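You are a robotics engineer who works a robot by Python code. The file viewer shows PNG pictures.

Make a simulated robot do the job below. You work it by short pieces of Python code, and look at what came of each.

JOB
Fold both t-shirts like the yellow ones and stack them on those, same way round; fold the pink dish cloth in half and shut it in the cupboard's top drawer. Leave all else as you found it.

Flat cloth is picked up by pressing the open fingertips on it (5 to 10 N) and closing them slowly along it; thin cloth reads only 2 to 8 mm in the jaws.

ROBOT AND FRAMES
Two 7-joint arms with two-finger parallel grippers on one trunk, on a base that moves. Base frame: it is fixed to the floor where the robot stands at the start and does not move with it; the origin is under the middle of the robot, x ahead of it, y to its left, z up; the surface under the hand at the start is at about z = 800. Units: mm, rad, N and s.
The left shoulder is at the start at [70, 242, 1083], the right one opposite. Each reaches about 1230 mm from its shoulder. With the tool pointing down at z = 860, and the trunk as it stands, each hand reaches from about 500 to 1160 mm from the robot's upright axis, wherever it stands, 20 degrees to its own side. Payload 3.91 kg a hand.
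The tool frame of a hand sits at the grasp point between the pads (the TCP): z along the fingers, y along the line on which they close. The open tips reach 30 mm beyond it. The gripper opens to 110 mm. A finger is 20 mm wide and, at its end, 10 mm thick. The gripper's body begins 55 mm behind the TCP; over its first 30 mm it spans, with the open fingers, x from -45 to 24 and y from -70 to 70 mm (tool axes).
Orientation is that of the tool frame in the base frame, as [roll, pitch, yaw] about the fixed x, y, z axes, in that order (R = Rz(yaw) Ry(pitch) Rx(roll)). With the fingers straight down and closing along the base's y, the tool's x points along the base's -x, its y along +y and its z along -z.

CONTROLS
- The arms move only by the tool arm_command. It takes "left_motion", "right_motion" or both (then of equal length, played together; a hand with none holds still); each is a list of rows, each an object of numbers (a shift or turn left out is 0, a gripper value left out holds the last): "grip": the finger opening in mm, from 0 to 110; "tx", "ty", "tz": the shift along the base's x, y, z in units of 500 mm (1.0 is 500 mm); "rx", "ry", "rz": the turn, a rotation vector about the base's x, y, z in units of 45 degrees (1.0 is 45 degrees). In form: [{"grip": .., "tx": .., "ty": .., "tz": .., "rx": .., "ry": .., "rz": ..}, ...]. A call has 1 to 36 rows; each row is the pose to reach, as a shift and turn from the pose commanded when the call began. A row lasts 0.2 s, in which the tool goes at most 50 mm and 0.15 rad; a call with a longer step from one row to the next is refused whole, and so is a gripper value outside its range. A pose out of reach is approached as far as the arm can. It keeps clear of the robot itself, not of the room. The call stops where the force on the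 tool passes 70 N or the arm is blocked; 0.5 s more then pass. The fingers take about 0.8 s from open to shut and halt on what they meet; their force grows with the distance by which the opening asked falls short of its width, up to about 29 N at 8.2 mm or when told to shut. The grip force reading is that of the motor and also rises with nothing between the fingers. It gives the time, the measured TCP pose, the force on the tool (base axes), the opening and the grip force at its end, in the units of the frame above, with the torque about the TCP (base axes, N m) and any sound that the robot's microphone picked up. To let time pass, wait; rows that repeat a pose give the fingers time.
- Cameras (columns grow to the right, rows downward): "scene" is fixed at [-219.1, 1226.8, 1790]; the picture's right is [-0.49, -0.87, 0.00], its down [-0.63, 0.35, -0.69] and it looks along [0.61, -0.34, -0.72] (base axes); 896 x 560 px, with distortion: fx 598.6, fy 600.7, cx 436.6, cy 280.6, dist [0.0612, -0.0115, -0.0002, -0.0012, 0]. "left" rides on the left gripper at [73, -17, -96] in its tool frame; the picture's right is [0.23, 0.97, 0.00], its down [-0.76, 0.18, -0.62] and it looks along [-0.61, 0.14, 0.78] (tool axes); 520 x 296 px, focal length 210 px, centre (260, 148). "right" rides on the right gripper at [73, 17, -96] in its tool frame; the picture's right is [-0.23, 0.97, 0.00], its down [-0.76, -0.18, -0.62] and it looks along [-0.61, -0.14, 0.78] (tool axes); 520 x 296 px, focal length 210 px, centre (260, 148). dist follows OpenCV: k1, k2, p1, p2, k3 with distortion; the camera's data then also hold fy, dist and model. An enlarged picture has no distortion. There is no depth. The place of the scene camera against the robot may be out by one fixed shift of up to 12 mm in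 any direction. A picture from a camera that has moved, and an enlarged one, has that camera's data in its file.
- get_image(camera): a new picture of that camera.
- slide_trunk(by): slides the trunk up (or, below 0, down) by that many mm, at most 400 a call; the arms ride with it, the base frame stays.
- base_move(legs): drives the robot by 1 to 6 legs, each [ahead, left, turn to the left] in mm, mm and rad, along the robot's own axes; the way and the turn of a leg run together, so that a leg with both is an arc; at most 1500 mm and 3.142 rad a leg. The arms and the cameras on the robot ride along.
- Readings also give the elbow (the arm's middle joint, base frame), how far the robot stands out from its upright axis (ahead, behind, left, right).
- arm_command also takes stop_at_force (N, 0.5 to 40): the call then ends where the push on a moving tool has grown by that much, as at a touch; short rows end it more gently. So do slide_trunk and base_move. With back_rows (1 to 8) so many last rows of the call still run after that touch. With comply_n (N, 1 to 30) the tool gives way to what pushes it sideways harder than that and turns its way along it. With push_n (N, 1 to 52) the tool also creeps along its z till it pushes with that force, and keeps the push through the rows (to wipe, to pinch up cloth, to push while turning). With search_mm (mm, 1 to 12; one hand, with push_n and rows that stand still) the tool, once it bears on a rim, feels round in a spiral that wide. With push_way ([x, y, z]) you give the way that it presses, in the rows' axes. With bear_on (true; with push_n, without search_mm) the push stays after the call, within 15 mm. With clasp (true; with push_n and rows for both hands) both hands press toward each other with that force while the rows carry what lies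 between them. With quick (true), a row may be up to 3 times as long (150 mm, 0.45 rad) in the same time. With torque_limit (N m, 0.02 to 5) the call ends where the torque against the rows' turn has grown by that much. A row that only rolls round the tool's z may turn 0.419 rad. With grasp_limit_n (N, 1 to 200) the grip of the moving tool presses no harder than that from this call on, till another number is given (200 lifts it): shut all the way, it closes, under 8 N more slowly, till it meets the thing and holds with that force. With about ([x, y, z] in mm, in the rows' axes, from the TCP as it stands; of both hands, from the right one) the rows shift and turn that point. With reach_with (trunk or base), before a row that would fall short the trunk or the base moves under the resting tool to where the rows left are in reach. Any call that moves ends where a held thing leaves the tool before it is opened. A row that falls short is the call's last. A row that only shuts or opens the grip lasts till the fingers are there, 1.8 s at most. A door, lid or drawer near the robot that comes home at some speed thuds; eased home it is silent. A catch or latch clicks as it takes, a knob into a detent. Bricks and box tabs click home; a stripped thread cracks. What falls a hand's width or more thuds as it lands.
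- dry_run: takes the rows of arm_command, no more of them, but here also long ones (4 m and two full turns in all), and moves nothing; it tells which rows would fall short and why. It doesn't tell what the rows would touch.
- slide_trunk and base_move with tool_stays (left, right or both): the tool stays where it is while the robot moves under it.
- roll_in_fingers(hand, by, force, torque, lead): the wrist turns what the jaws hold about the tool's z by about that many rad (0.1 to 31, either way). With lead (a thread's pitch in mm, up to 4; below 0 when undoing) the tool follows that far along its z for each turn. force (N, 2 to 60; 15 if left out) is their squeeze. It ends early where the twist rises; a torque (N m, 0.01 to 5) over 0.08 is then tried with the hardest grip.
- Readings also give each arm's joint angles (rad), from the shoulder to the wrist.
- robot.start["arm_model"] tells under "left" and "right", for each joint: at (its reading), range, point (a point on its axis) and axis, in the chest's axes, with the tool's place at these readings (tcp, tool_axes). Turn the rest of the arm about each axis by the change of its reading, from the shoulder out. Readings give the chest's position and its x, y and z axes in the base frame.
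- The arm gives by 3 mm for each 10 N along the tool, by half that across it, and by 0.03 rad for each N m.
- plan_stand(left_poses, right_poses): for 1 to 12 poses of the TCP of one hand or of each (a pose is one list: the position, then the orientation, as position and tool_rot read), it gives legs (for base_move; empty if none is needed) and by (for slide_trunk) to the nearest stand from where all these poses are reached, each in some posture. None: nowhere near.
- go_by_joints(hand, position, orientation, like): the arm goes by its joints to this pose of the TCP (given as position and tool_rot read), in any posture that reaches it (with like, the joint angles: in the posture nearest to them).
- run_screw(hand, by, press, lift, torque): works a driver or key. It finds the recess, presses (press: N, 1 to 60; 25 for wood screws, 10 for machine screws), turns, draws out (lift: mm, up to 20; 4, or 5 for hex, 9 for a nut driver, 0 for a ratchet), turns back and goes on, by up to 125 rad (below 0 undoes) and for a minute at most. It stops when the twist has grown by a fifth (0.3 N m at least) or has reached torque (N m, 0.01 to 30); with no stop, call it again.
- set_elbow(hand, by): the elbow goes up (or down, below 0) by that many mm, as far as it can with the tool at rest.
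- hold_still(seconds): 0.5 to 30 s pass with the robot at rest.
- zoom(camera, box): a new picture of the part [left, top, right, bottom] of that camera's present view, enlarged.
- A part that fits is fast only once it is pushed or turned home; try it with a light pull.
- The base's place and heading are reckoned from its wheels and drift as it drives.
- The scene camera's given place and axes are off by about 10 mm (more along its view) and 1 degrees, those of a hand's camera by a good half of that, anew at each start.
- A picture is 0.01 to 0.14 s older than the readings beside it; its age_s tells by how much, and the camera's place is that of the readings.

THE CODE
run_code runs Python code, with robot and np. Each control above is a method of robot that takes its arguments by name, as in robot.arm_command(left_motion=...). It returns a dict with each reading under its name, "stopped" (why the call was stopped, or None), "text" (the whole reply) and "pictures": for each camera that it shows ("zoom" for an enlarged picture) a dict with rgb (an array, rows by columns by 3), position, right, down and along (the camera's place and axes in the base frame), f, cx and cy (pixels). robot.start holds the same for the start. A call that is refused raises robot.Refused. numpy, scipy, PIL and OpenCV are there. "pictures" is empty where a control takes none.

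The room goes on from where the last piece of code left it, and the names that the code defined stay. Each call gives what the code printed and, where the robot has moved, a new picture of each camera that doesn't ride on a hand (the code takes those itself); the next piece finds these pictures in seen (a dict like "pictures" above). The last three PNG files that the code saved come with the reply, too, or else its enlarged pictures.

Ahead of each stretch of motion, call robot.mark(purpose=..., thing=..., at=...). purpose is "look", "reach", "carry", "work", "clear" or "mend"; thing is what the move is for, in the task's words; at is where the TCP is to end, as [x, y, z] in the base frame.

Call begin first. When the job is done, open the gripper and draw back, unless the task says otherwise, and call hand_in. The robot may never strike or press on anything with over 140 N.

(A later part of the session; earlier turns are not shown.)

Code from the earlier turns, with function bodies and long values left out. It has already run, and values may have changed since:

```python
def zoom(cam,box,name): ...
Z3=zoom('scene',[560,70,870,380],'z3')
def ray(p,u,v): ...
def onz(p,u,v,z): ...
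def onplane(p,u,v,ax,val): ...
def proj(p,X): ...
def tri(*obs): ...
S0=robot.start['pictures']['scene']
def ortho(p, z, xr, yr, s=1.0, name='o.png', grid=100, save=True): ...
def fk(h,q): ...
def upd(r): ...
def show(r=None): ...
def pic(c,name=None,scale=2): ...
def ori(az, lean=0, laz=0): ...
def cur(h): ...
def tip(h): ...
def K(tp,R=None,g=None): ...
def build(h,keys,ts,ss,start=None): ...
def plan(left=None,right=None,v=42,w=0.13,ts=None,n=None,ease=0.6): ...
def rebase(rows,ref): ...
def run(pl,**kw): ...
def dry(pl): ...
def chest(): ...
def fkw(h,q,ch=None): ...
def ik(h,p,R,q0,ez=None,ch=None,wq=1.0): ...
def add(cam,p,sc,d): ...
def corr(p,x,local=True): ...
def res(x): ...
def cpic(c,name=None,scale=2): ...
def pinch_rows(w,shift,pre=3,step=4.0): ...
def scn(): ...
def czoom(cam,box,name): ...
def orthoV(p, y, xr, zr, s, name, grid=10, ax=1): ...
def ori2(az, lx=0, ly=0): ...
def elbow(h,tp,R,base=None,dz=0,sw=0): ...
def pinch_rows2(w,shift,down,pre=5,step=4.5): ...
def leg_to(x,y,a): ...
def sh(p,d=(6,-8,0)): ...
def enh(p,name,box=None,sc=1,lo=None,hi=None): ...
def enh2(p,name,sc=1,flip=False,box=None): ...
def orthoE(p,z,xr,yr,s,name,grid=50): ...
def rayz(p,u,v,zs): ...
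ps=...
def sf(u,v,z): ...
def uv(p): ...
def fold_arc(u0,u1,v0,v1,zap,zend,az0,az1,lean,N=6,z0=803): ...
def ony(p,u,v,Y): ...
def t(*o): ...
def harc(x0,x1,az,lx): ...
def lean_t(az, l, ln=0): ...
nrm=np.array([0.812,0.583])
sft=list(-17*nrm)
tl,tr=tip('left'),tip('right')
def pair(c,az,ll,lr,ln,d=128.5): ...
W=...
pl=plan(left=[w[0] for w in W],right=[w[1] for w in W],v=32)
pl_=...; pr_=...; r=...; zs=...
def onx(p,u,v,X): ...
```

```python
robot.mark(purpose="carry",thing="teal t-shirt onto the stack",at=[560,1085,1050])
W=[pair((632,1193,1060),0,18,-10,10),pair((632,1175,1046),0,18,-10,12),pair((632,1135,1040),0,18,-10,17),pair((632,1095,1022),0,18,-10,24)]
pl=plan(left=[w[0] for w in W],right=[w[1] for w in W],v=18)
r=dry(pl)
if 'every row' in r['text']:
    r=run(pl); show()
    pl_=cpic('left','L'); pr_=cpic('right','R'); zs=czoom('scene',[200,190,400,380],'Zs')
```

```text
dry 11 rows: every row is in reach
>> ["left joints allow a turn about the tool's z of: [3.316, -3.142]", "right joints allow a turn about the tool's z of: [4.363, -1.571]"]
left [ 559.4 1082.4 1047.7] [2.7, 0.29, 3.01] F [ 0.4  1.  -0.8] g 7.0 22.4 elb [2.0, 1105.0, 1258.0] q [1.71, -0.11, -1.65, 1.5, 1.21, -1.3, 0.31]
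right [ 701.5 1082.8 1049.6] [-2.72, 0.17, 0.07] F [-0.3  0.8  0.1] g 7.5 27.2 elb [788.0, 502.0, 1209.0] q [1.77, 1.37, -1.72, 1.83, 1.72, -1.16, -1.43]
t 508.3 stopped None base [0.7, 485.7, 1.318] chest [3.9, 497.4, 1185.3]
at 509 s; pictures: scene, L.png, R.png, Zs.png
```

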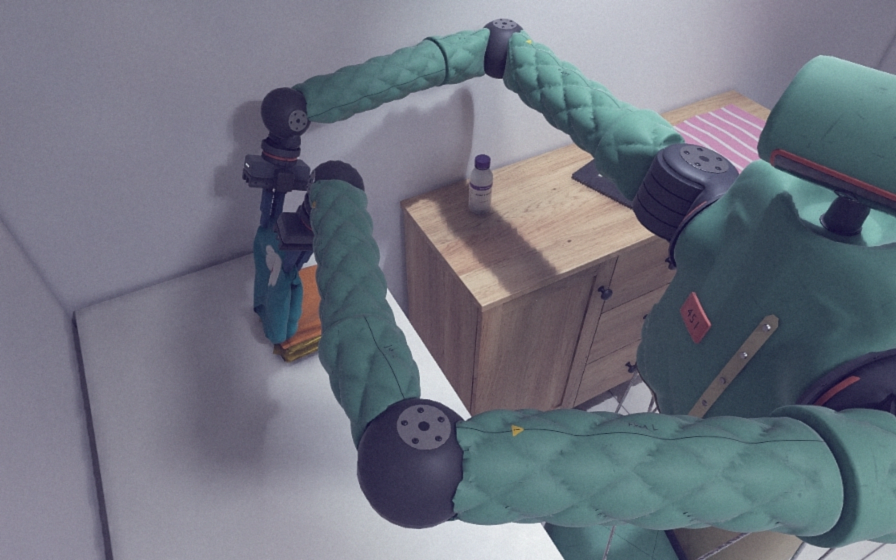

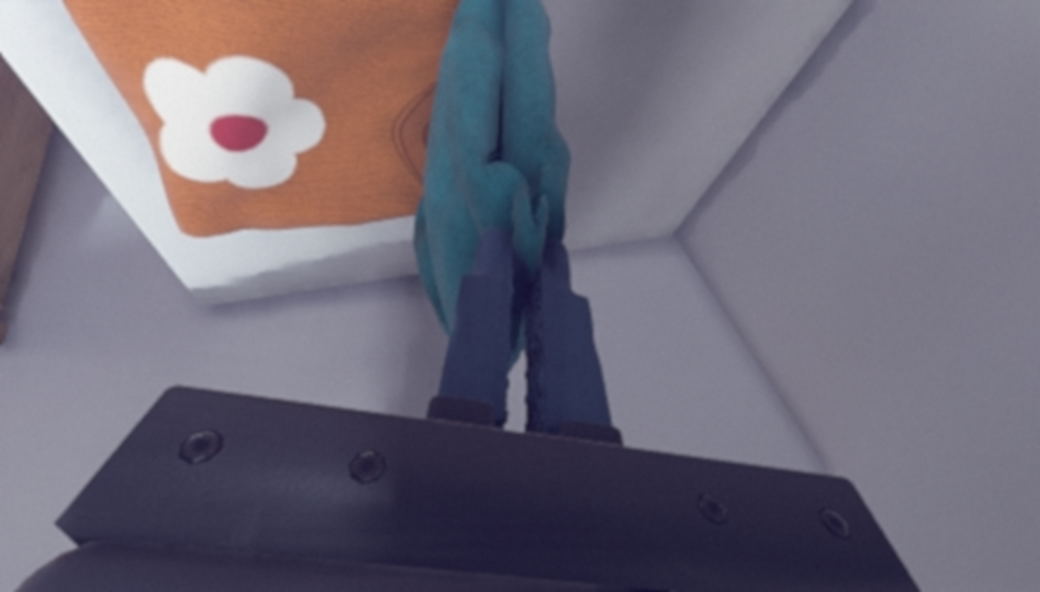

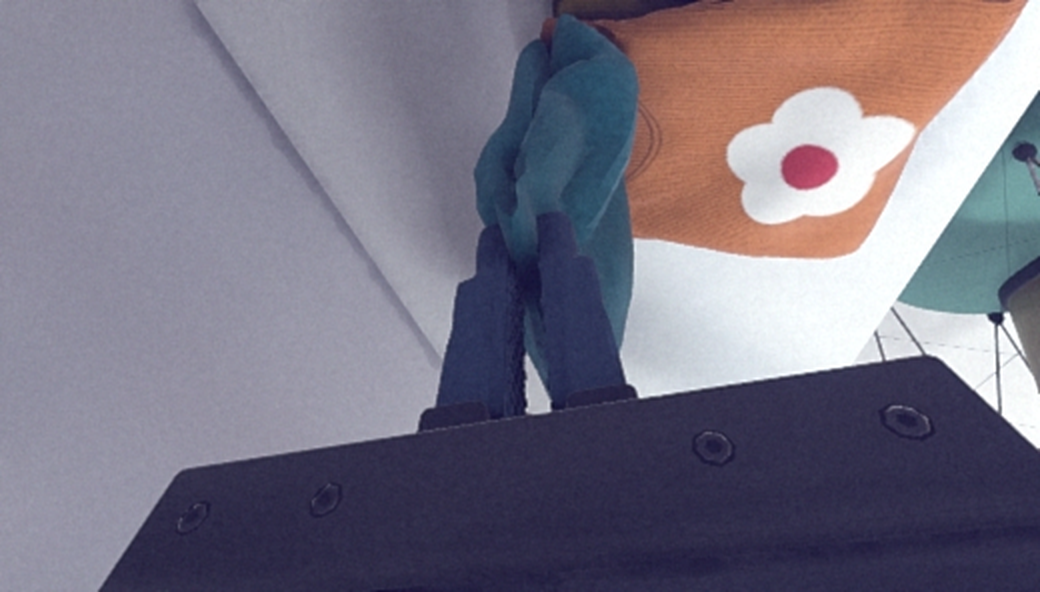

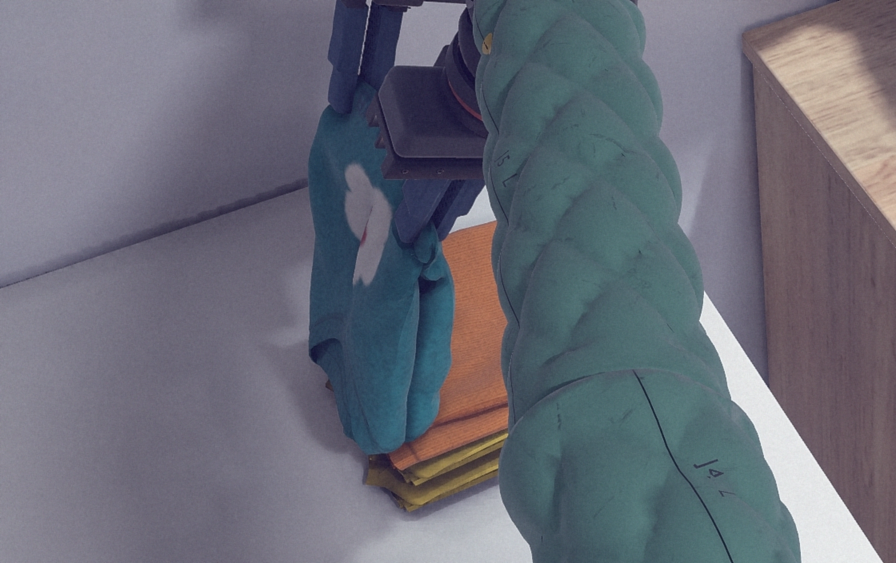

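```python
z1=czoom('scene',[245,280,325,365],'Z1'); enh2(z1,'Z1e')
z3=czoom('right',[230,0,350,90],'Z3'); enh2(z3,'Z3e',2)
enh2(z1,'Z1e')
print(onz(zs,420,437,866).round(),onz(zs,385,452,862).round(), onz(pr_,565/2,15/2,866).round(),onz(pr_,532/2,42/2,866).round())
```

```text
[ 543. 1134.  866.] [ 545. 1158.  862.] [ 712. 1129.  866.] [ 701. 1151.  866.]
at 509 s; pictures: Z3.png, Z3e.png, Z1e.png
```

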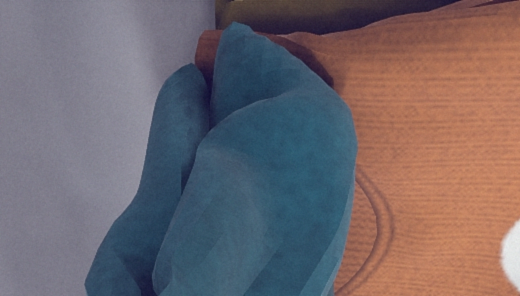

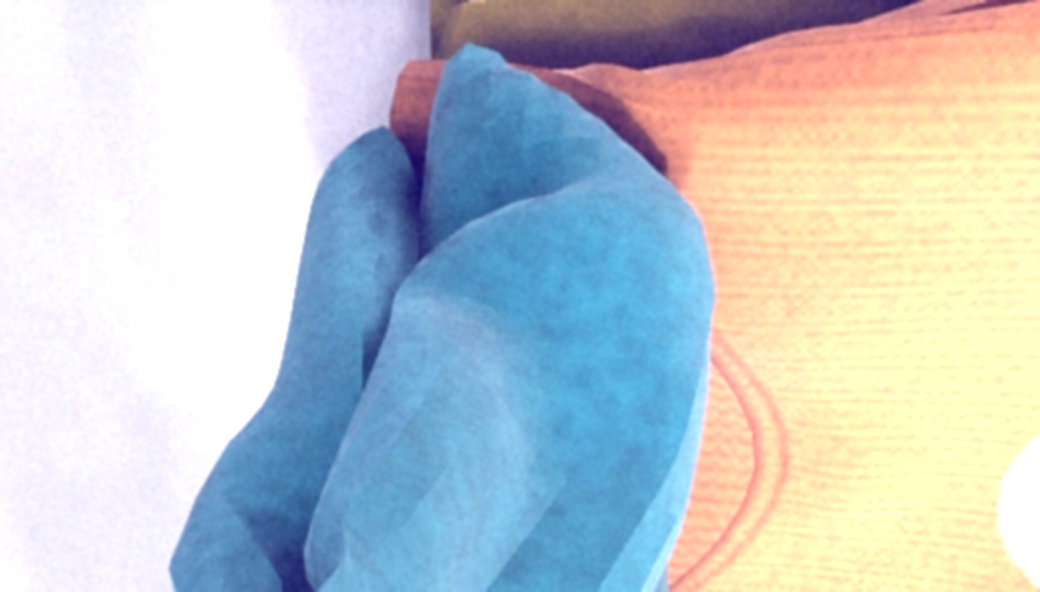

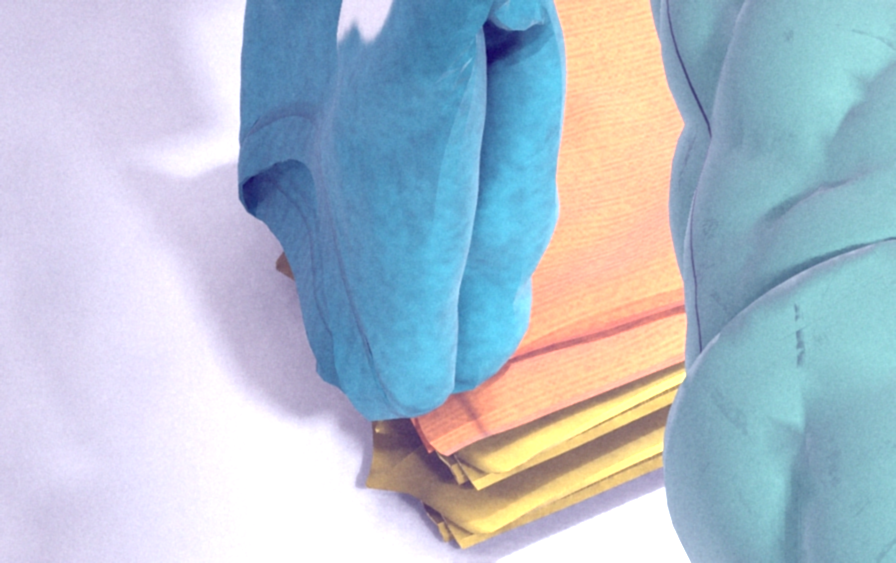

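```python
robot.mark(purpose="carry",thing="teal t-shirt onto the stack",at=[560,940,922])
W=[pair((631,1047,983),0,18,-10,32),pair((630,1000,938),0,18,-10,41),pair((630,963,903),0,18,-10,48)]
pl=plan(left=[w[0] for w in W],right=[w[1] for w in W],v=18)
r=dry(pl)
if 'every row' in r['text']:
    r=run(pl); show()
    pl_=cpic('left','L'); pr_=cpic('right','R'); zs=czoom('scene',[220,220,420,380],'Zs')
```

```text
dry 14 rows: every row is in reach
>> ["left joints allow a turn about the tool's z of: [0.698, -3.142]", "right joints allow a turn about the tool's z of: [4.538, -1.396]"]
left [555.8 942.5 922.5] [2.28, 0.21, 2.9] F [ 1.   1.1 -0.1] g 6.8 22.8 elb [97.0, 1051.0, 1241.0] q [1.7, -0.32, -1.92, 1.69, 0.79, -1.48, 0.73]
right [699.6 941.3 922.5] [-2.3, 0.11, 0.13] F [-0.6  0.9  0.3] g 7.3 26.3 elb [755.1, 311.0, 1170.0] q [1.64, 1.74, -1.9, 2.11, 1.54, -0.5, -1.59]
t 511.9 stopped None base [0.7, 485.8, 1.318] chest [4.1, 494.8, 1185.3]
at 513 s; pictures: scene, L.png, R.png, Zs.png
```

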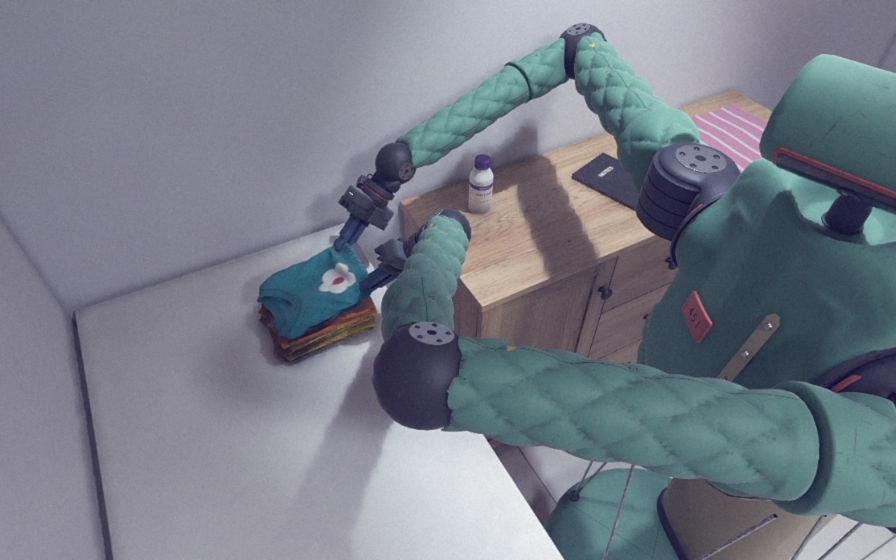

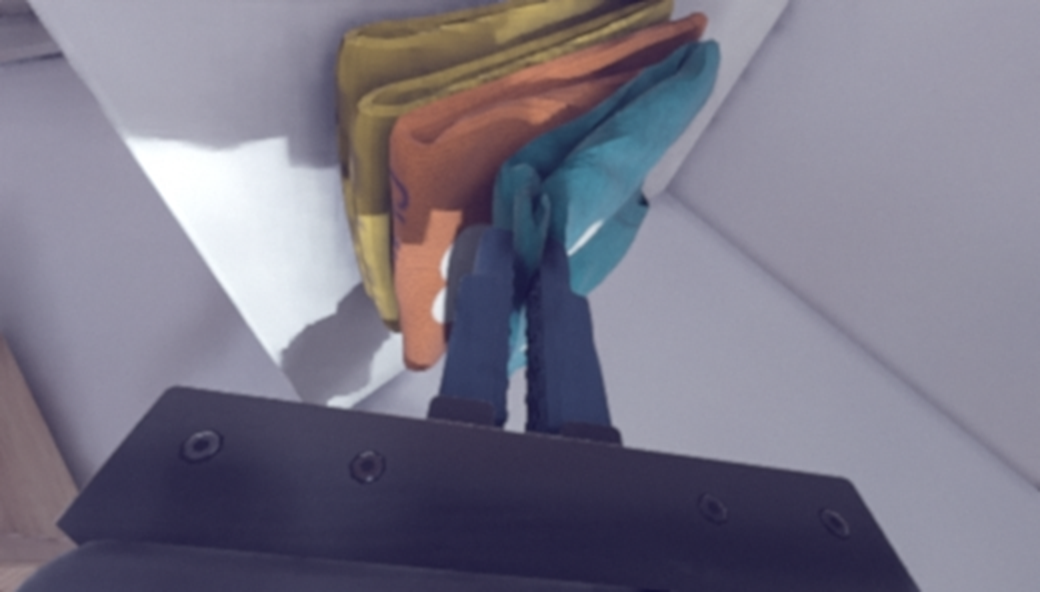

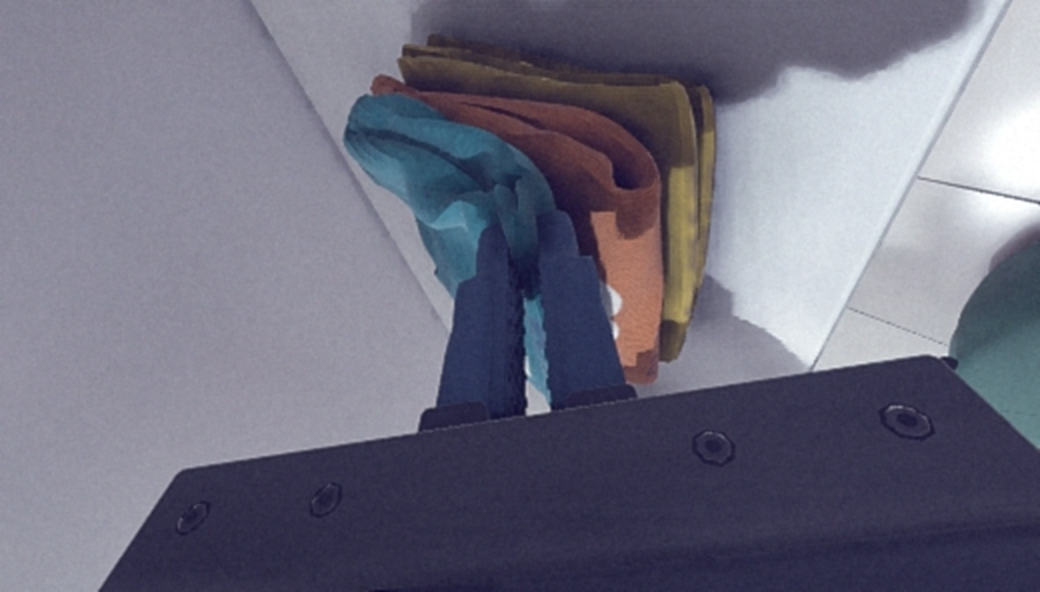

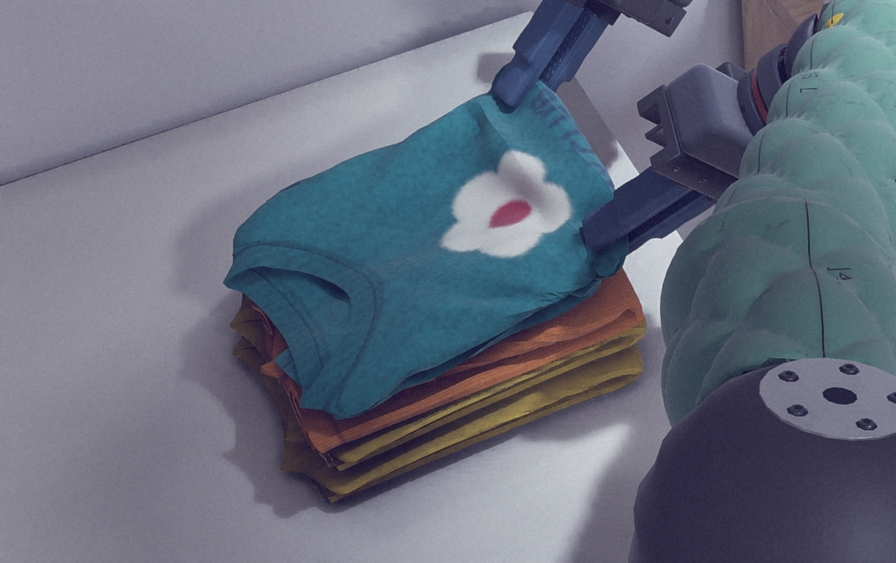

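```python
print('left shoulder',t((zs,340,420),(pl_,712/2,42/2)))
print('right shoulder',t((zs,236,232),(pr_,352/2,105/2)))
print('orange L far',t((zs,322,452),(pl_,703/2,17/2)))
print('collar R',onz(zs,222,283,900).round(),onz(zs,222,283,915).round(),t((zs,222,283),(pl_,648/2,200/2)))
print('orange nose L',t((zs,643,312),(pl_,398/2,122/2)),'yellow nose L',t((zs,645,335),(pl_,365/2,100/2)))
```

```text
left shoulder (array([ 545., 1138.,  865.]), [3.4, 3.4])
right shoulder (array([ 699., 1147.,  876.]), [0.4, 0.4])
orange L far (array([ 542., 1152.,  848.]), [3.5, 3.5])
collar R [ 638. 1169.  900.] [ 623. 1170.  915.] (array([ 670., 1165.,  875.]), [4.7, 4.7])
orange nose L (array([549., 951., 847.]), [1.0, 1.0]) yellow nose L (array([552., 951., 826.]), [0.7, 0.7])
at 513 s; pictures: none, as the robot has not moved
```

```python
robot.mark(purpose="clear",thing="teal t-shirt on the stack",at=[520,880,1030])
def pg(c,ln,g,d=128.5):
    a,b=pair(c,0,18,-10,ln,d); 
    return K(np.array(c,float)-[d/2,0,0],ori2(0,18,ln),g),K(np.array(c,float)+[d/2,0,0],ori2(180,-10,ln),g)
W=[pg((630,963,897),48,18),pg((630,959,899),48,32),pg((630,925,918),48,34),pg((622,908,950),44,34,135),pg((590,900,1005),35,34,150)]
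pl=plan(left=[w[0] for w in W],right=[w[1] for w in W],ts=[0,0.6,1.2,2.2,2.9,3.8])
r=dry(pl)
if 'every row' in r['text']:
    r=run(pl); show()
    pl_=cpic('left','L'); pr_=cpic('right','R'); zs=czoom('scene',[220,220,420,380],'Zs')
```

```text
dry 7 rows: every row is in reach
>> ["left joints allow a turn about the tool's z of: [3.316, -2.793]", "right joints allow a turn about the tool's z of: [4.363, -1.396]"]
left [ 504.9  883.8 1028.3] [2.5, 0.26, 2.96] F [ 0.4  0.6 -0.5] g 33.6 0.0 elb [48.0, 1080.0, 1258.0] q [1.72, -0.21, -1.66, 1.87, 1.01, -1.58, 0.7]
right [ 668.6  884.2 1029.6] [-2.52, 0.14, 0.1] F [0.2 0.7 0.3] g 32.3 0.1 elb [740.0, 274.0, 1170.0] q [1.69, 1.81, -1.66, 2.23, 1.66, -0.99, -1.49]
t 515.6 stopped None base [0.6, 485.8, 1.318] chest [3.4, 494.3, 1183.6]
at 516 s; pictures: scene, L.png, R.png, Zs.png
```

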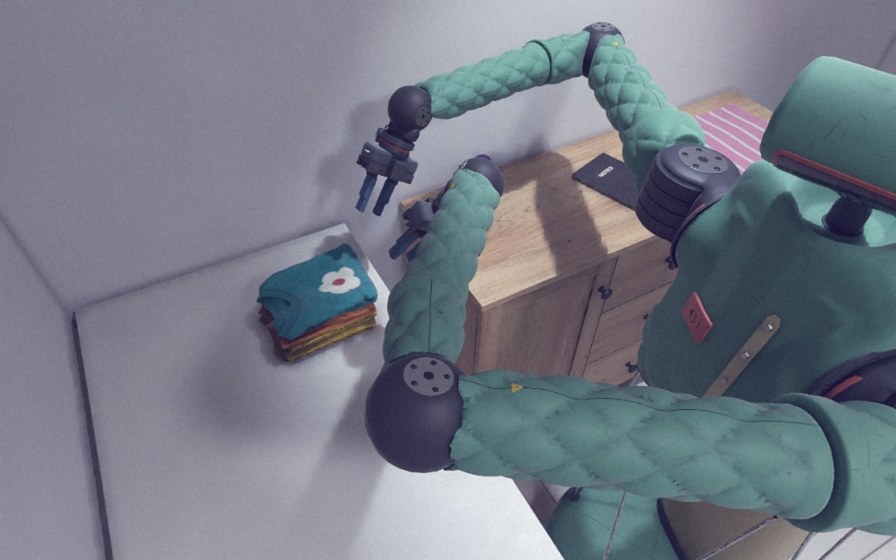

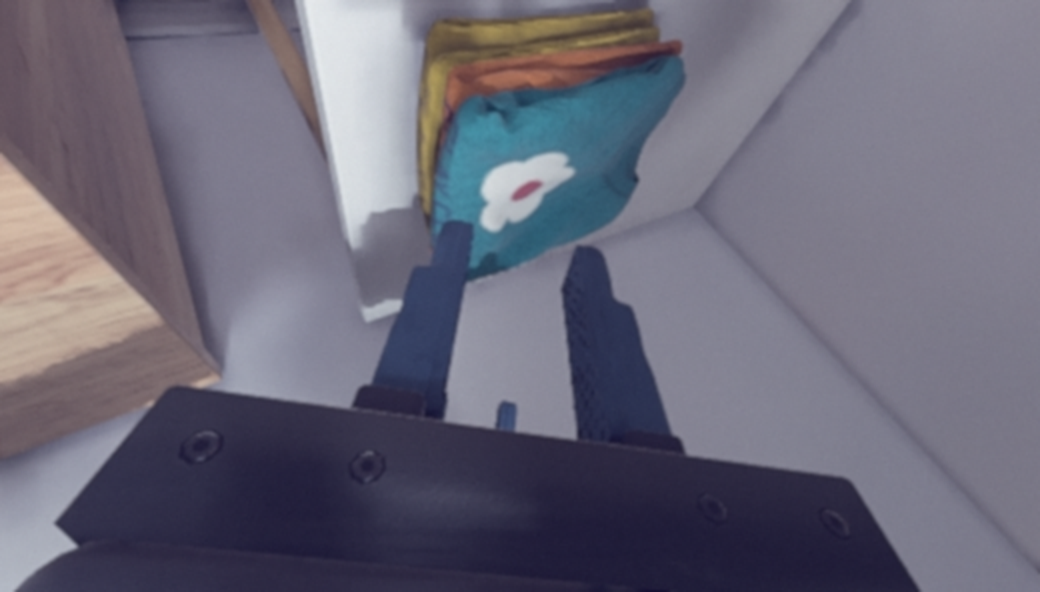

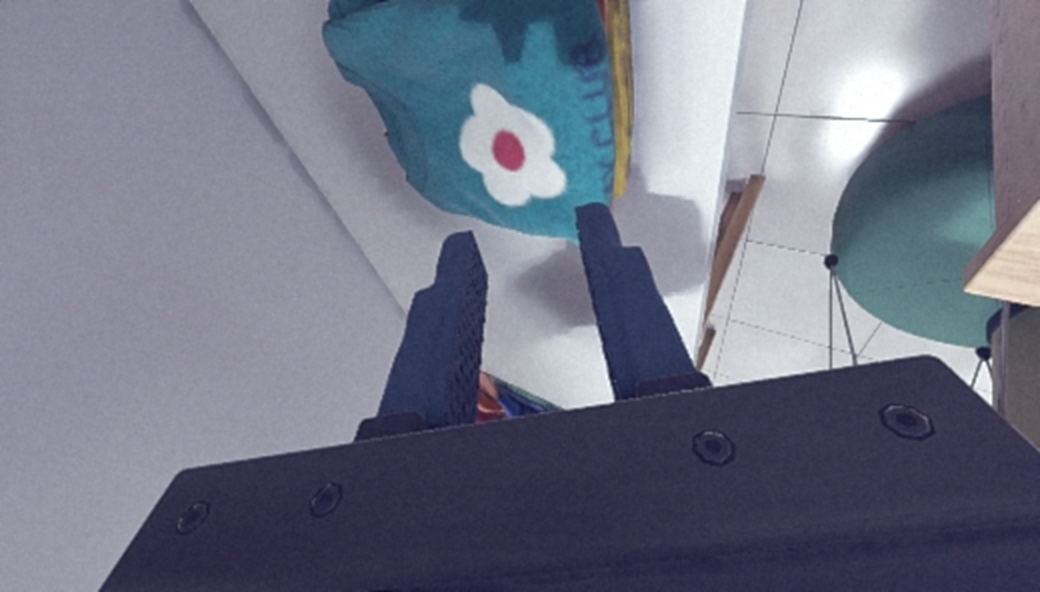

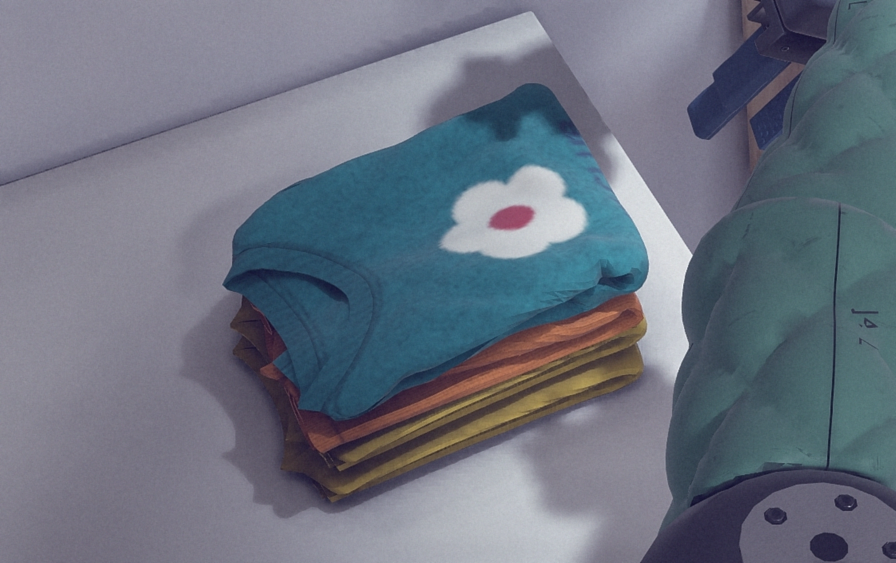

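```python
from PIL import Image
Image.fromarray(S0['rgb']).save('S0.png')
Image.fromarray(Z3['rgb']).save('Z3s.png')
print(S0['position'],ps['position'])
print(r['text'])
zc=czoom('scene',[560,200,700,400],'Zc')
```

```text
[-219.1 1226.8 1790. ] [-250.3 1239.  1783.1]
time_s: 515.6
left_position: [504.9, 883.8, 1028.3]
left_tool_rot: [2.505, 0.255, 2.958]
left_force: [0.4, 0.6, -0.5]
left_ft_torque: [-0.03, 0.0, -0.02]
left_grip_width: 33.6
left_finger_force: 0.0
left_joint angles: [1.719, -0.208, -1.665, 1.868, 1.009, -1.585, 0.695]
left_elbow: [48.0, 1080.0, 1258.0]
right_position: [668.6, 884.2, 1029.6]
right_tool_rot: [-2.525, 0.145, 0.105]
right_force: [0.2, 0.7, 0.3]
right_ft_torque: [-0.1, 0.03, 0.03]
right_grip_width: 32.3
right_finger_force: 0.1
right_joint angles: [1.693, 1.813, -1.66, 2.232, 1.655, -0.986, -1.487]
right_elbow: [740.0, 274.0, 1170.0]
left joints allow a turn about the tool's z of: [3.316, -2.793]
right joints allow a turn about the tool's z of: [4.363, -1.396]
trunk travel left (down, up): [-631.0, 309.0]
robot x, y, heading: [0.6, 485.8, 1.318]
stands out: [680.0, 270.0, 320.0, 860.0]
chest position: [3.4, 494.3, 1183.6]
chest axes: [[0.2486, 0.9686, -0.0062], [-0.9686, 0.2486, 0.0066], [0.008, 0.0044, 1.0]]
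at 516 s; pictures: S0.png, Z3s.png, Zc.png
```

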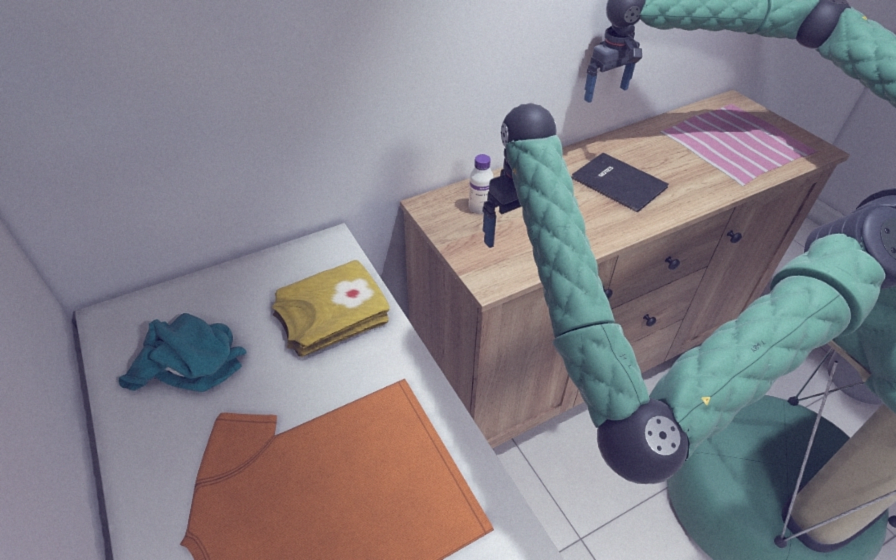

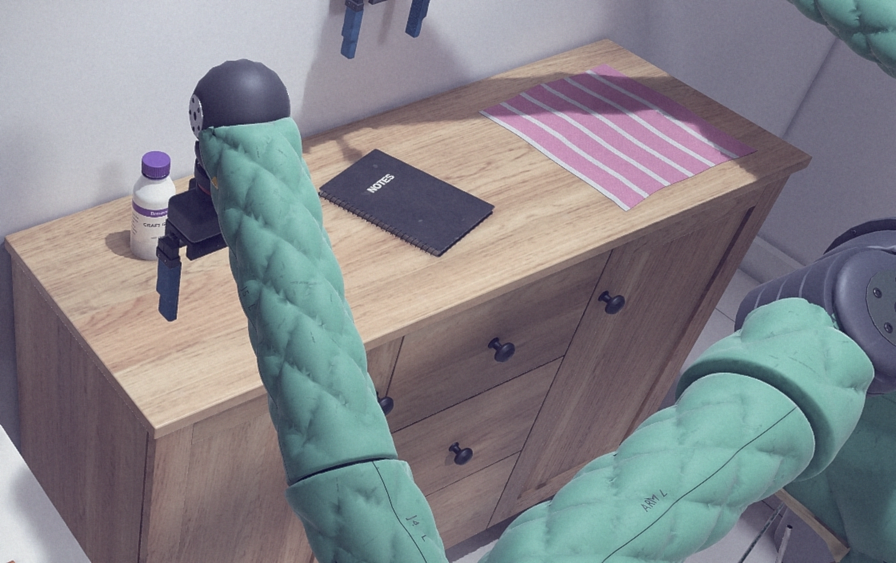

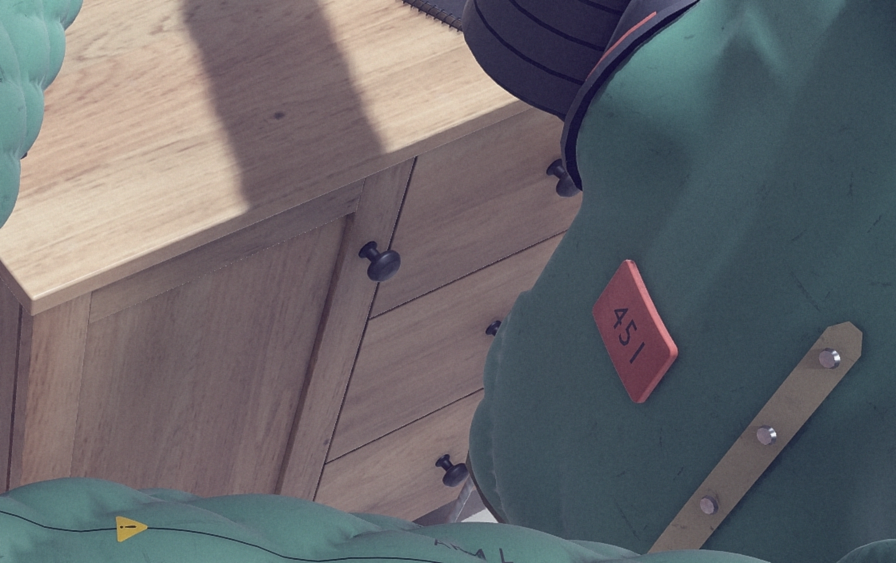

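```python
ps=scn()
print(np.allclose(Z3['along'],S0['along'],atol=1e-3))
Zq=dict(Z3); 
for k in ('position','right','down','along'): Zq[k]=ps[k]
for nm,(u,v) in dict(cNL=(628,210),cNR=(757,152),cFR=(607,64),cFL=(481,112),topNL=(153,430),topNR=(811,157),topFR=(608,39),topFL=(5,238),nb1=(440,254),nb2=(494,207),nb3=(376,149),nb4=(318,190)).items():
    print(nm,onz(Zq,u,v,804).round(),onz(Z3,u,v,804).round())
for X in (490,500,510):
    print(X,{nm:onx(Zq,u,v,X) for nm,(u,v) in dict(dTR=(610,252),dBR=(565,356),dTL=(403,337),knobbase=(495,343),k2base=(454,448),d2BR=(521,452)).items()})
    print('  ',{nm:onx(zc,u,v,X) for nm,(u,v) in dict(dTL=(415,158),dBL=(370,320),d2BL=(325,464),kb=(557,169),kL=(367,250)).items()})
print('knob head',onx(Zq,505,352,470),onx(Zq,505,352,480))
```

```text
True
cNL [ 527. -117.  804.] [ 520. -121.  804.]
cNR [ 540. -417.  804.] [ 526. -415.  804.]
cFR [ 848. -419.  804.] [ 828. -418.  804.]
cFL [ 834. -114.  804.] [ 821. -120.  804.]
topNL [483. 732. 804.] [495. 717. 804.]
topNR [ 490. -480.  804.] [ 476. -477.  804.]
topFR [ 912. -490.  804.] [ 888. -487.  804.]
topFL [901. 727. 804.] [908. 707. 804.]
nb1 [579. 200. 804.] [578. 189. 804.]
nb2 [626.  53. 804.] [621.  45. 804.]
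nb3 [830. 110. 804.] [822.  99. 804.]
nb4 [784. 258. 804.] [781. 245. 804.]
490 {'dTR': array([490., -54., 775.]), 'dBR': array([490., -57., 562.]), 'dTL': array([490., 334., 776.]), 'knobbase': array([490., 133., 675.]), 'k2base': array([490., 136., 443.]), 'd2BR': array([490., -54., 330.])}
   {'dTL': array([490., 334., 775.]), 'dBL': array([490., 330., 561.]), 'd2BL': array([490., 334., 334.]), 'kb': array([490., 133., 672.]), 'kL': array([490., 362., 673.])}
500 {'dTR': array([500., -71., 761.]), 'dBR': array([500., -75., 545.]), 'dTL': array([500., 322., 762.]), 'knobbase': array([500., 118., 660.]), 'k2base': array([500., 121., 425.]), 'd2BR': array([500., -71., 310.])}
   {'dTL': array([500., 322., 762.]), 'dBL': array([500., 318., 544.]), 'd2BL': array([500., 321., 314.]), 'kb': array([500., 118., 657.]), 'kL': array([500., 350., 658.])}
510 {'dTR': array([510., -88., 748.]), 'dBR': array([510., -92., 529.]), 'dTL': array([510., 310., 748.]), 'knobbase': array([510., 103., 645.]), 'k2base': array([510., 106., 407.]), 'd2BR': array([510., -89., 291.])}
   {'dTL': array([510., 310., 748.]), 'dBL': array([510., 306., 528.]), 'd2BL': array([510., 309., 295.]), 'kb': array([510., 103., 642.]), 'kL': array([510., 338., 643.])}
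knob head [470. 132. 673.] [480. 117. 658.]
at 516 s; pictures: none, as the robot has not moved
```

```python
lg=leg_to(-280,-100,0.0); print(lg)
b=np.array([0.6,485.8]); h0=1.318
def pose_at(s):
    a,l,tn=lg; n=200; p=b.copy(); h=h0
    for i in range(int(n*s)):
        hm=h+tn/n/2; p=p+np.array([[np.cos(hm),-np.sin(hm)],[np.sin(hm),np.cos(hm)]])@np.array([a,l])/n; h+=tn/n
    return p,h
pts=dict(rcam=np.array(pr_['position'][:2]),rtip=tip('right')[:2],relb=np.array([740,274.]),lelb=np.array([48,1080.]))
for s in (0,0.15,0.3,0.45,0.6,0.8,1.0):
    p,h=pose_at(s); Rm=np.array([[np.cos(h-h0),-np.sin(h-h0)],[np.sin(h-h0),np.cos(h-h0)]])
    print(s,p.round(),round(h,2),{k:(p+Rm@(v-b)).round().tolist() for k,v in pts.items()})
print('bottle base',onz(ps,480,207,804).round(), 'top',onx(ps,483,157,790))
for P in [(-550,-100,0),(-280,-370,0),(-500,200,0)]:
    print(P,np.round(proj(pr_,np.array(P,float)))*2)
```

```text
[-624.7955749449332, -313.52268639608616, -1.318]
0 [  1. 486.] 1.32 {'rcam': [756.0, 829.0], 'rtip': [663.0, 901.0], 'relb': [740.0, 274.0], 'lelb': [48.0, 1080.0]}
0.15 [ 12. 382.] 1.12 {'rcam': [820.0, 570.0], 'rtip': [744.0, 659.0], 'relb': [696.0, 29.0], 'lelb': [176.0, 955.0]}
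0.3 [  4. 277.] 0.92 {'rcam': [833.0, 304.0], 'rtip': [775.0, 405.0], 'relb': [604.0, -203.0], 'lelb': [276.0, 808.0]}
0.45 [-25. 177.] 0.72 {'rcam': [793.0, 40.0], 'rtip': [756.0, 151.0], 'relb': [469.0, -412.0], 'lelb': [346.0, 643.0]}
0.6 [-74.  84.] 0.53 {'rcam': [701.0, -211.0], 'rtip': [687.0, -95.0], 'relb': [296.0, -591.0], 'lelb': [382.0, 468.0]}
0.8 [-165.  -22.] 0.26 {'rcam': [507.0, -509.0], 'rtip': [524.0, -393.0], 'relb': [16.0, -769.0], 'lelb': [375.0, 231.0]}
1.0 [-280. -100.] -0.0 {'rcam': [241.0, -745.0], 'rtip': [288.0, -638.0], 'relb': [-300.0, -869.0], 'lelb': [307.0, 3.0]}
bottle base [784. 553. 804.] top [790. 550. 953.]
(-550, -100, 0) [[1198.  428. 2012.]]
(-280, -370, 0) [[1632.  432. 1350.]]
(-500, 200, 0) [[1034.  372. 2236.]]
at 516 s; pictures: none, as the robot has not moved
```

```python
im=Image.fromarray(S0['rgb']).crop((720,120,896,460)).resize((176*3,340*3),Image.BICUBIC); im.save('S0c.png')
st=robot.start['pictures']
for k in ('left','right'):
    Image.fromarray(st[k]['rgb']).resize((1040,592),Image.BICUBIC).save('st_'+k+'.png')
print(robot.start['text'][:1500])
for zz in (0,300,800,1200,1500): print(zz,np.round(proj(S0,np.array([150,-700,zz],float))))
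```

```text
time_s: 0.0
left_position: [451.5, 687.2, 1064.0]
left_tool_rot: [-3.142, 0.0, -3.142]
left_force: [0.0, 0.0, 0.0]
left_ft_torque: [0.0, 0.0, 0.0]
left_grip_width: 110.0
left_finger_force: 0.1
left_joint angles: [-1.011, 1.356, 1.478, 2.056, 1.679, -2.021, 0.298]
left_elbow: [5.0, 779.0, 1038.0]
right_position: [817.5, 137.8, 1019.5]
right_tool_rot: [-3.14, 0.0, 3.142]
right_force: [0.0, 0.0, 0.0]
right_ft_torque: [0.0, 0.0, 0.0]
right_grip_width: 110.0
right_finger_force: 0.0
right_joint angles: [1.691, 0.211, -1.485, 1.415, 1.665, -1.691, 1.216]
right_elbow: [602.0, -319.0, 1151.0]
trunk travel left (down, up): [-528.0, 412.0]
robot x, y, heading: [-2.0, 3.1, -0.003]
stands out: [870.0, 270.0, 860.0, 390.0]
chest position: [8.2, 5.4, 1082.1]
chest axes: [[1.0, -0.0002, -0.0076], [0.0002, 1.0, -0.005], [0.0076, 0.005, 1.0]]
0 [[ 863.  376. 2164.]]
300 [[ 912.  321. 1948.]]
800 [[1027.  194. 1589.]]
1200 [[1170.   36. 1301.]]
1500 [[1328. -141. 1085.]]
at 516 s; pictures: S0c.png, st_left.png, st_right.png
```

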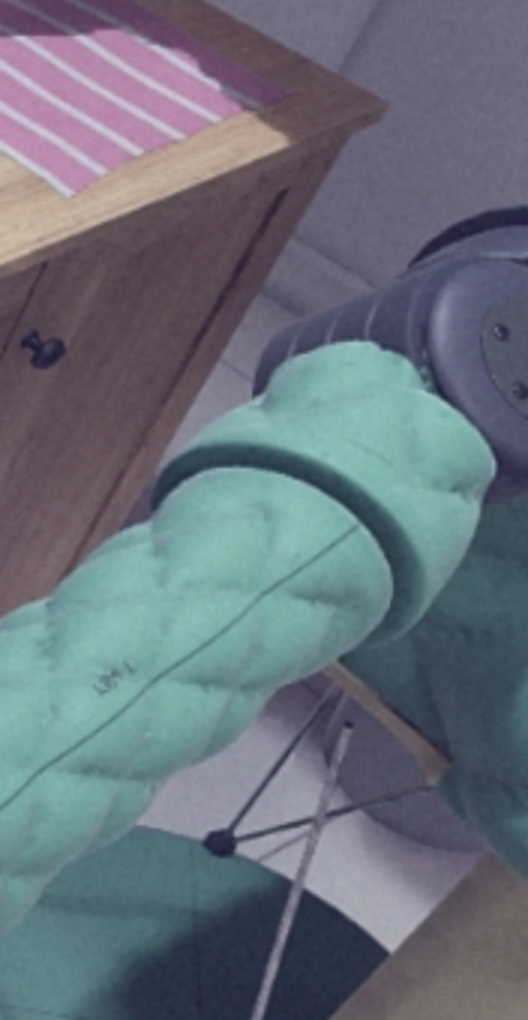

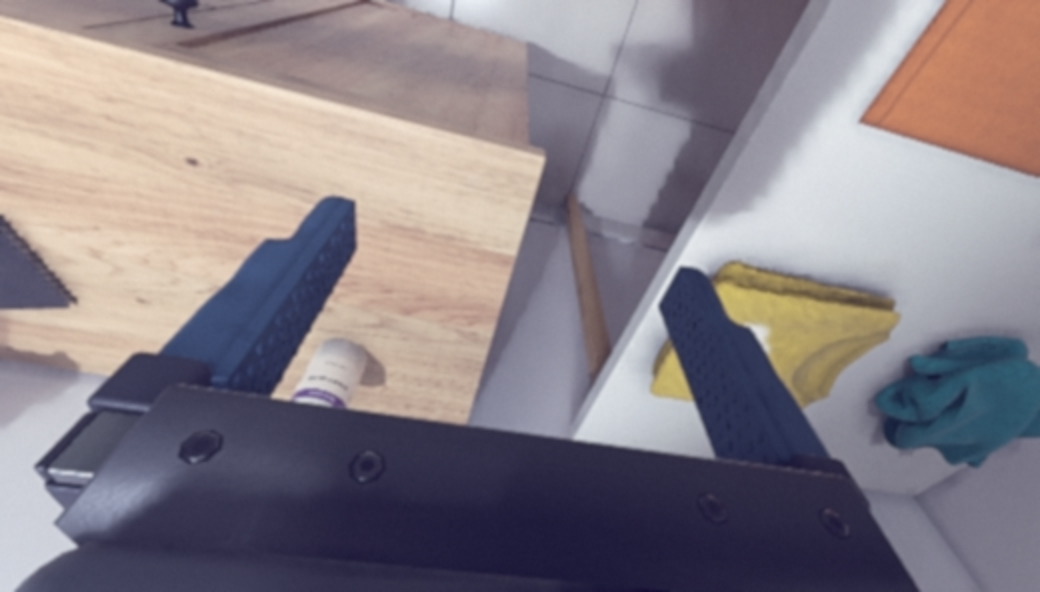

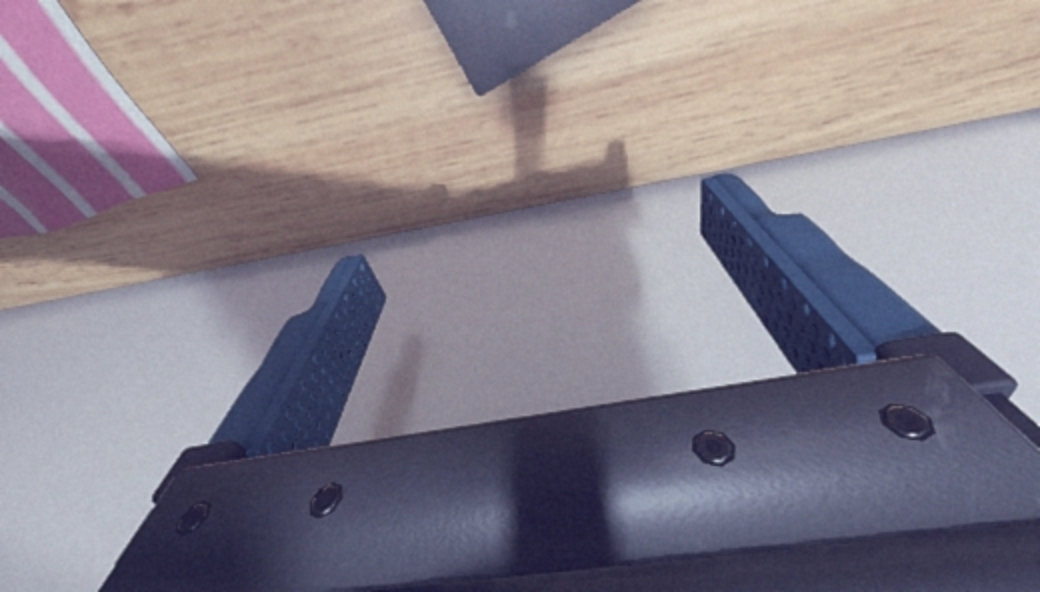

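```python
for zz in (0,25,100,300):
    P=np.array([onz(ps,u,v,zz)[:2] for u,v in [(829,353.3),(828.3,370),(838.3,388.3),(853.3,400),(873.3,404)]])
    A_=np.c_[2*P,np.ones(len(P))]; c=np.linalg.lstsq(A_,(P**2).sum(1),rcond=None)[0]
    print(zz,P.round().tolist(),'centre',c[:2].round(),'r',round(np.sqrt(c[2]+c[0]**2+c[1]**2)))
print(pr_['position'],pl_['position'])
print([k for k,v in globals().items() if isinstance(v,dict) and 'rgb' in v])
```

```text
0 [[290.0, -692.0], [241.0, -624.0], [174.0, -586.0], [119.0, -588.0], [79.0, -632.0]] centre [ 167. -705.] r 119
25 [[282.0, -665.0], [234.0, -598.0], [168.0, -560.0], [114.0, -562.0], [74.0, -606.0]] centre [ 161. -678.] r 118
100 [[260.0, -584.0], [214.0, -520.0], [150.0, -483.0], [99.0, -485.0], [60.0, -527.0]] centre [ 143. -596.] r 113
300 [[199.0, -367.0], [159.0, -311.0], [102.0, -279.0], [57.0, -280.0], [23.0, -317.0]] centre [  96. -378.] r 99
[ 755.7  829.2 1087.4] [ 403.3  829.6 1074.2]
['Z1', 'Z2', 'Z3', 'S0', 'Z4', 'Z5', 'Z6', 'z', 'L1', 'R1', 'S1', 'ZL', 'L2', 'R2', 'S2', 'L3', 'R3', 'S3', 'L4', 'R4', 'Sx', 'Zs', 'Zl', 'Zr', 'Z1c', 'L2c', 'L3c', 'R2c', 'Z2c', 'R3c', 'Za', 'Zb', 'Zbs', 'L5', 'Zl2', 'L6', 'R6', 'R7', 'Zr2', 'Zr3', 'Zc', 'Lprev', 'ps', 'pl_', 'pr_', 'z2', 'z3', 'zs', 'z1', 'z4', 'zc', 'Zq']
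at 516 s; pictures: none, as the robot has not moved
```

```python
def simleg(lg,b=np.array([0.6,485.8]),h0=1.318):
    out=[]
    for s in np.linspace(0,1,11):
        a,l,tn=lg; n=200; p=b.copy(); h=h0
        for i in range(int(round(n*s))):
            hm=h+tn/n/2; p=p+np.array([[np.cos(hm),-np.sin(hm)],[np.sin(hm),np.cos(hm)]])@np.array([a,l])/n; h+=tn/n
        out.append((p,h))
    return out
pole=np.array([163,-685.])
import inspect
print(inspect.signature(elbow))
for B in [(-280,-100,0),(-230,180,0),(-200,200,-0.2),(-200,300,-0.35),(-150,330,-0.45),(-250,250,-0.3)]:
    out={}
    for nm,h,tp,R_ in [('clR','right',(695,-390,803),ori2(-90,0,0)),('clR_l','right',(695,-390,803),ori2(-90,0,-15)),('clL','left',(687,-140,803),ori2(90,0,0)),('drR','right',(320,10,580),ori2(-90,0,0)),('drL','left',(320,240,580),ori2(90,0,0)),('kR','right',(190,122,655),ori2(0,45,0)),('kL','left',(190,122,655),ori2(0,45,0))]:
        c,s=np.cos(B[2]),np.sin(B[2]); sg=1 if h=='left' else -1
        sh_=np.array([B[0]+70*c-sg*242*s,B[1]+70*s+sg*242*c,1184])
        Rm=R_.as_matrix() if hasattr(R_,'as_matrix') else np.array(R_)
        wr=np.array(tp)-270*Rm[:,2]
        d=np.linalg.norm(wr-sh_); u=(wr-sh_)/d; n=np.cross([0,0,1],u); n/=np.linalg.norm(n)
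        el=(wr+sh_)/2+sg*n*np.sqrt(max(545**2-d*d/4,0))
        out[nm]=(int(d),int(np.linalg.norm(wr[:2]-B[:2])),int(np.linalg.norm(el[:2]-pole)) if h=='right' else el[:2].round().tolist())
    print(B,out)
```

```text
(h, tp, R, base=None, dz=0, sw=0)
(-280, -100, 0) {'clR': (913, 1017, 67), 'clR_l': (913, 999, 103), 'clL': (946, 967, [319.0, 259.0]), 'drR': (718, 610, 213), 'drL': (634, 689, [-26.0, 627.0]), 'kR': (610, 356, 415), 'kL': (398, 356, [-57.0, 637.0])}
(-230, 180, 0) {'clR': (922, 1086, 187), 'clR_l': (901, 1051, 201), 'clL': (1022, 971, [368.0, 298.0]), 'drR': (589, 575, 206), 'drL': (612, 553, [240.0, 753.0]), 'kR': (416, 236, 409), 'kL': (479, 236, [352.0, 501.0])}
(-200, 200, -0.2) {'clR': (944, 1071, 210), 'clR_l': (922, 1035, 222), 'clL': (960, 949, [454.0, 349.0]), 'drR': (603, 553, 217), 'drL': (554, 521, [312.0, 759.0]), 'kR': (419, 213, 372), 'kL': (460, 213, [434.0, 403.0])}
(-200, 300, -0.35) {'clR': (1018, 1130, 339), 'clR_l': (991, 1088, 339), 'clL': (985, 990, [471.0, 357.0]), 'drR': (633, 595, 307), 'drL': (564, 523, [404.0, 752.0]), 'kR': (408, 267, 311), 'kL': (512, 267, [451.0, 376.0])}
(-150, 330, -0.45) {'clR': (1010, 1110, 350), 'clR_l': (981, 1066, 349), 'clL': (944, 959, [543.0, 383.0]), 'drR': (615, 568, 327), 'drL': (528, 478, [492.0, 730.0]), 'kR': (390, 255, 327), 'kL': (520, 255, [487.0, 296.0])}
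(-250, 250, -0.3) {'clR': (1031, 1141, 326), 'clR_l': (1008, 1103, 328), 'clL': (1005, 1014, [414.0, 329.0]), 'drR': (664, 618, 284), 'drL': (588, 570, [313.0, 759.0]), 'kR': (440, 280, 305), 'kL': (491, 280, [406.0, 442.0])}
at 516 s; pictures: none, as the robot has not moved
```

```python
lg=leg_to(-230,170,-0.15); print(lg)
b=np.array([0.6,485.8]); h0=1.318
pts=dict(rcam=np.array(pr_['position'][:2]),rwr=np.array([705,745.]),relb=np.array([740,274.]),lelb=np.array([48,1080.]))
for p,h in simleg(lg):
    Rm=np.array([[np.cos(h-h0),-np.sin(h-h0)],[np.sin(h-h0),np.cos(h-h0)]])
    q={k:(p+Rm@(v-b)) for k,v in pts.items()}
    a_,b_=q['relb'],q['rwr']; tt=np.clip((pole-a_)@(b_-a_)/((b_-a_)@(b_-a_)),0,1)
    print(p.round(),round(h,2),{k:v.round().tolist() for k,v in q.items()},'forearm-pole',int(np.linalg.norm(a_+tt*(b_-a_)-pole)),'cam',int(np.linalg.norm(q['rcam']-pole)))
```

```text
[-401.60454248389186, -149.3714263625085, -1.468]
[  1. 486.] 1.32 {'rcam': [756.0, 829.0], 'rwr': [705.0, 745.0], 'relb': [740.0, 274.0], 'lelb': [48.0, 1080.0]} forearm-pole 1119 cam 1626
[  2. 443.] 1.17 {'rcam': [799.0, 672.0], 'rwr': [737.0, 596.0], 'relb': [702.0, 125.0], 'lelb': [136.0, 1024.0]} forearm-pole 973 cam 1498
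[ -3. 400.] 1.02 {'rcam': [819.0, 511.0], 'rwr': [746.0, 445.0], 'relb': [643.0, -16.0], 'lelb': [214.0, 956.0]} forearm-pole 823 cam 1363
[-14. 359.] 0.88 {'rcam': [815.0, 348.0], 'rwr': [733.0, 293.0], 'relb': [564.0, -148.0], 'lelb': [282.0, 876.0]} forearm-pole 670 cam 1221
[-31. 320.] 0.73 {'rcam': [788.0, 187.0], 'rwr': [699.0, 145.0], 'relb': [467.0, -266.0], 'lelb': [337.0, 788.0]} forearm-pole 517 cam 1072
[-54. 284.] 0.58 {'rcam': [737.0, 33.0], 'rwr': [643.0, 4.0], 'relb': [353.0, -369.0], 'lelb': [379.0, 693.0]} forearm-pole 368 cam 918
[-82. 251.] 0.44 {'rcam': [664.0, -113.0], 'rwr': [567.0, -127.0], 'relb': [226.0, -454.0], 'lelb': [407.0, 593.0]} forearm-pole 239 cam 760
[-114.  223.] 0.29 {'rcam': [570.0, -246.0], 'rwr': [472.0, -246.0], 'relb': [87.0, -520.0], 'lelb': [419.0, 489.0]} forearm-pole 181 cam 598
[-150.  200.] 0.14 {'rcam': [458.0, -364.0], 'rwr': [361.0, -350.0], 'relb': [-60.0, -564.0], 'lelb': [417.0, 385.0]} forearm-pole 208 cam 435
[-189.  182.] -0.0 {'rcam': [330.0, -465.0], 'rwr': [236.0, -437.0], 'relb': [-211.0, -587.0], 'lelb': [399.0, 283.0]} forearm-pole 212 cam 276
[-230.  170.] -0.15 {'rcam': [189.0, -546.0], 'rwr': [100.0, -504.0], 'relb': [-365.0, -587.0], 'lelb': [366.0, 184.0]} forearm-pole 191 cam 141
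at 516 s; pictures: none, as the robot has not moved
```

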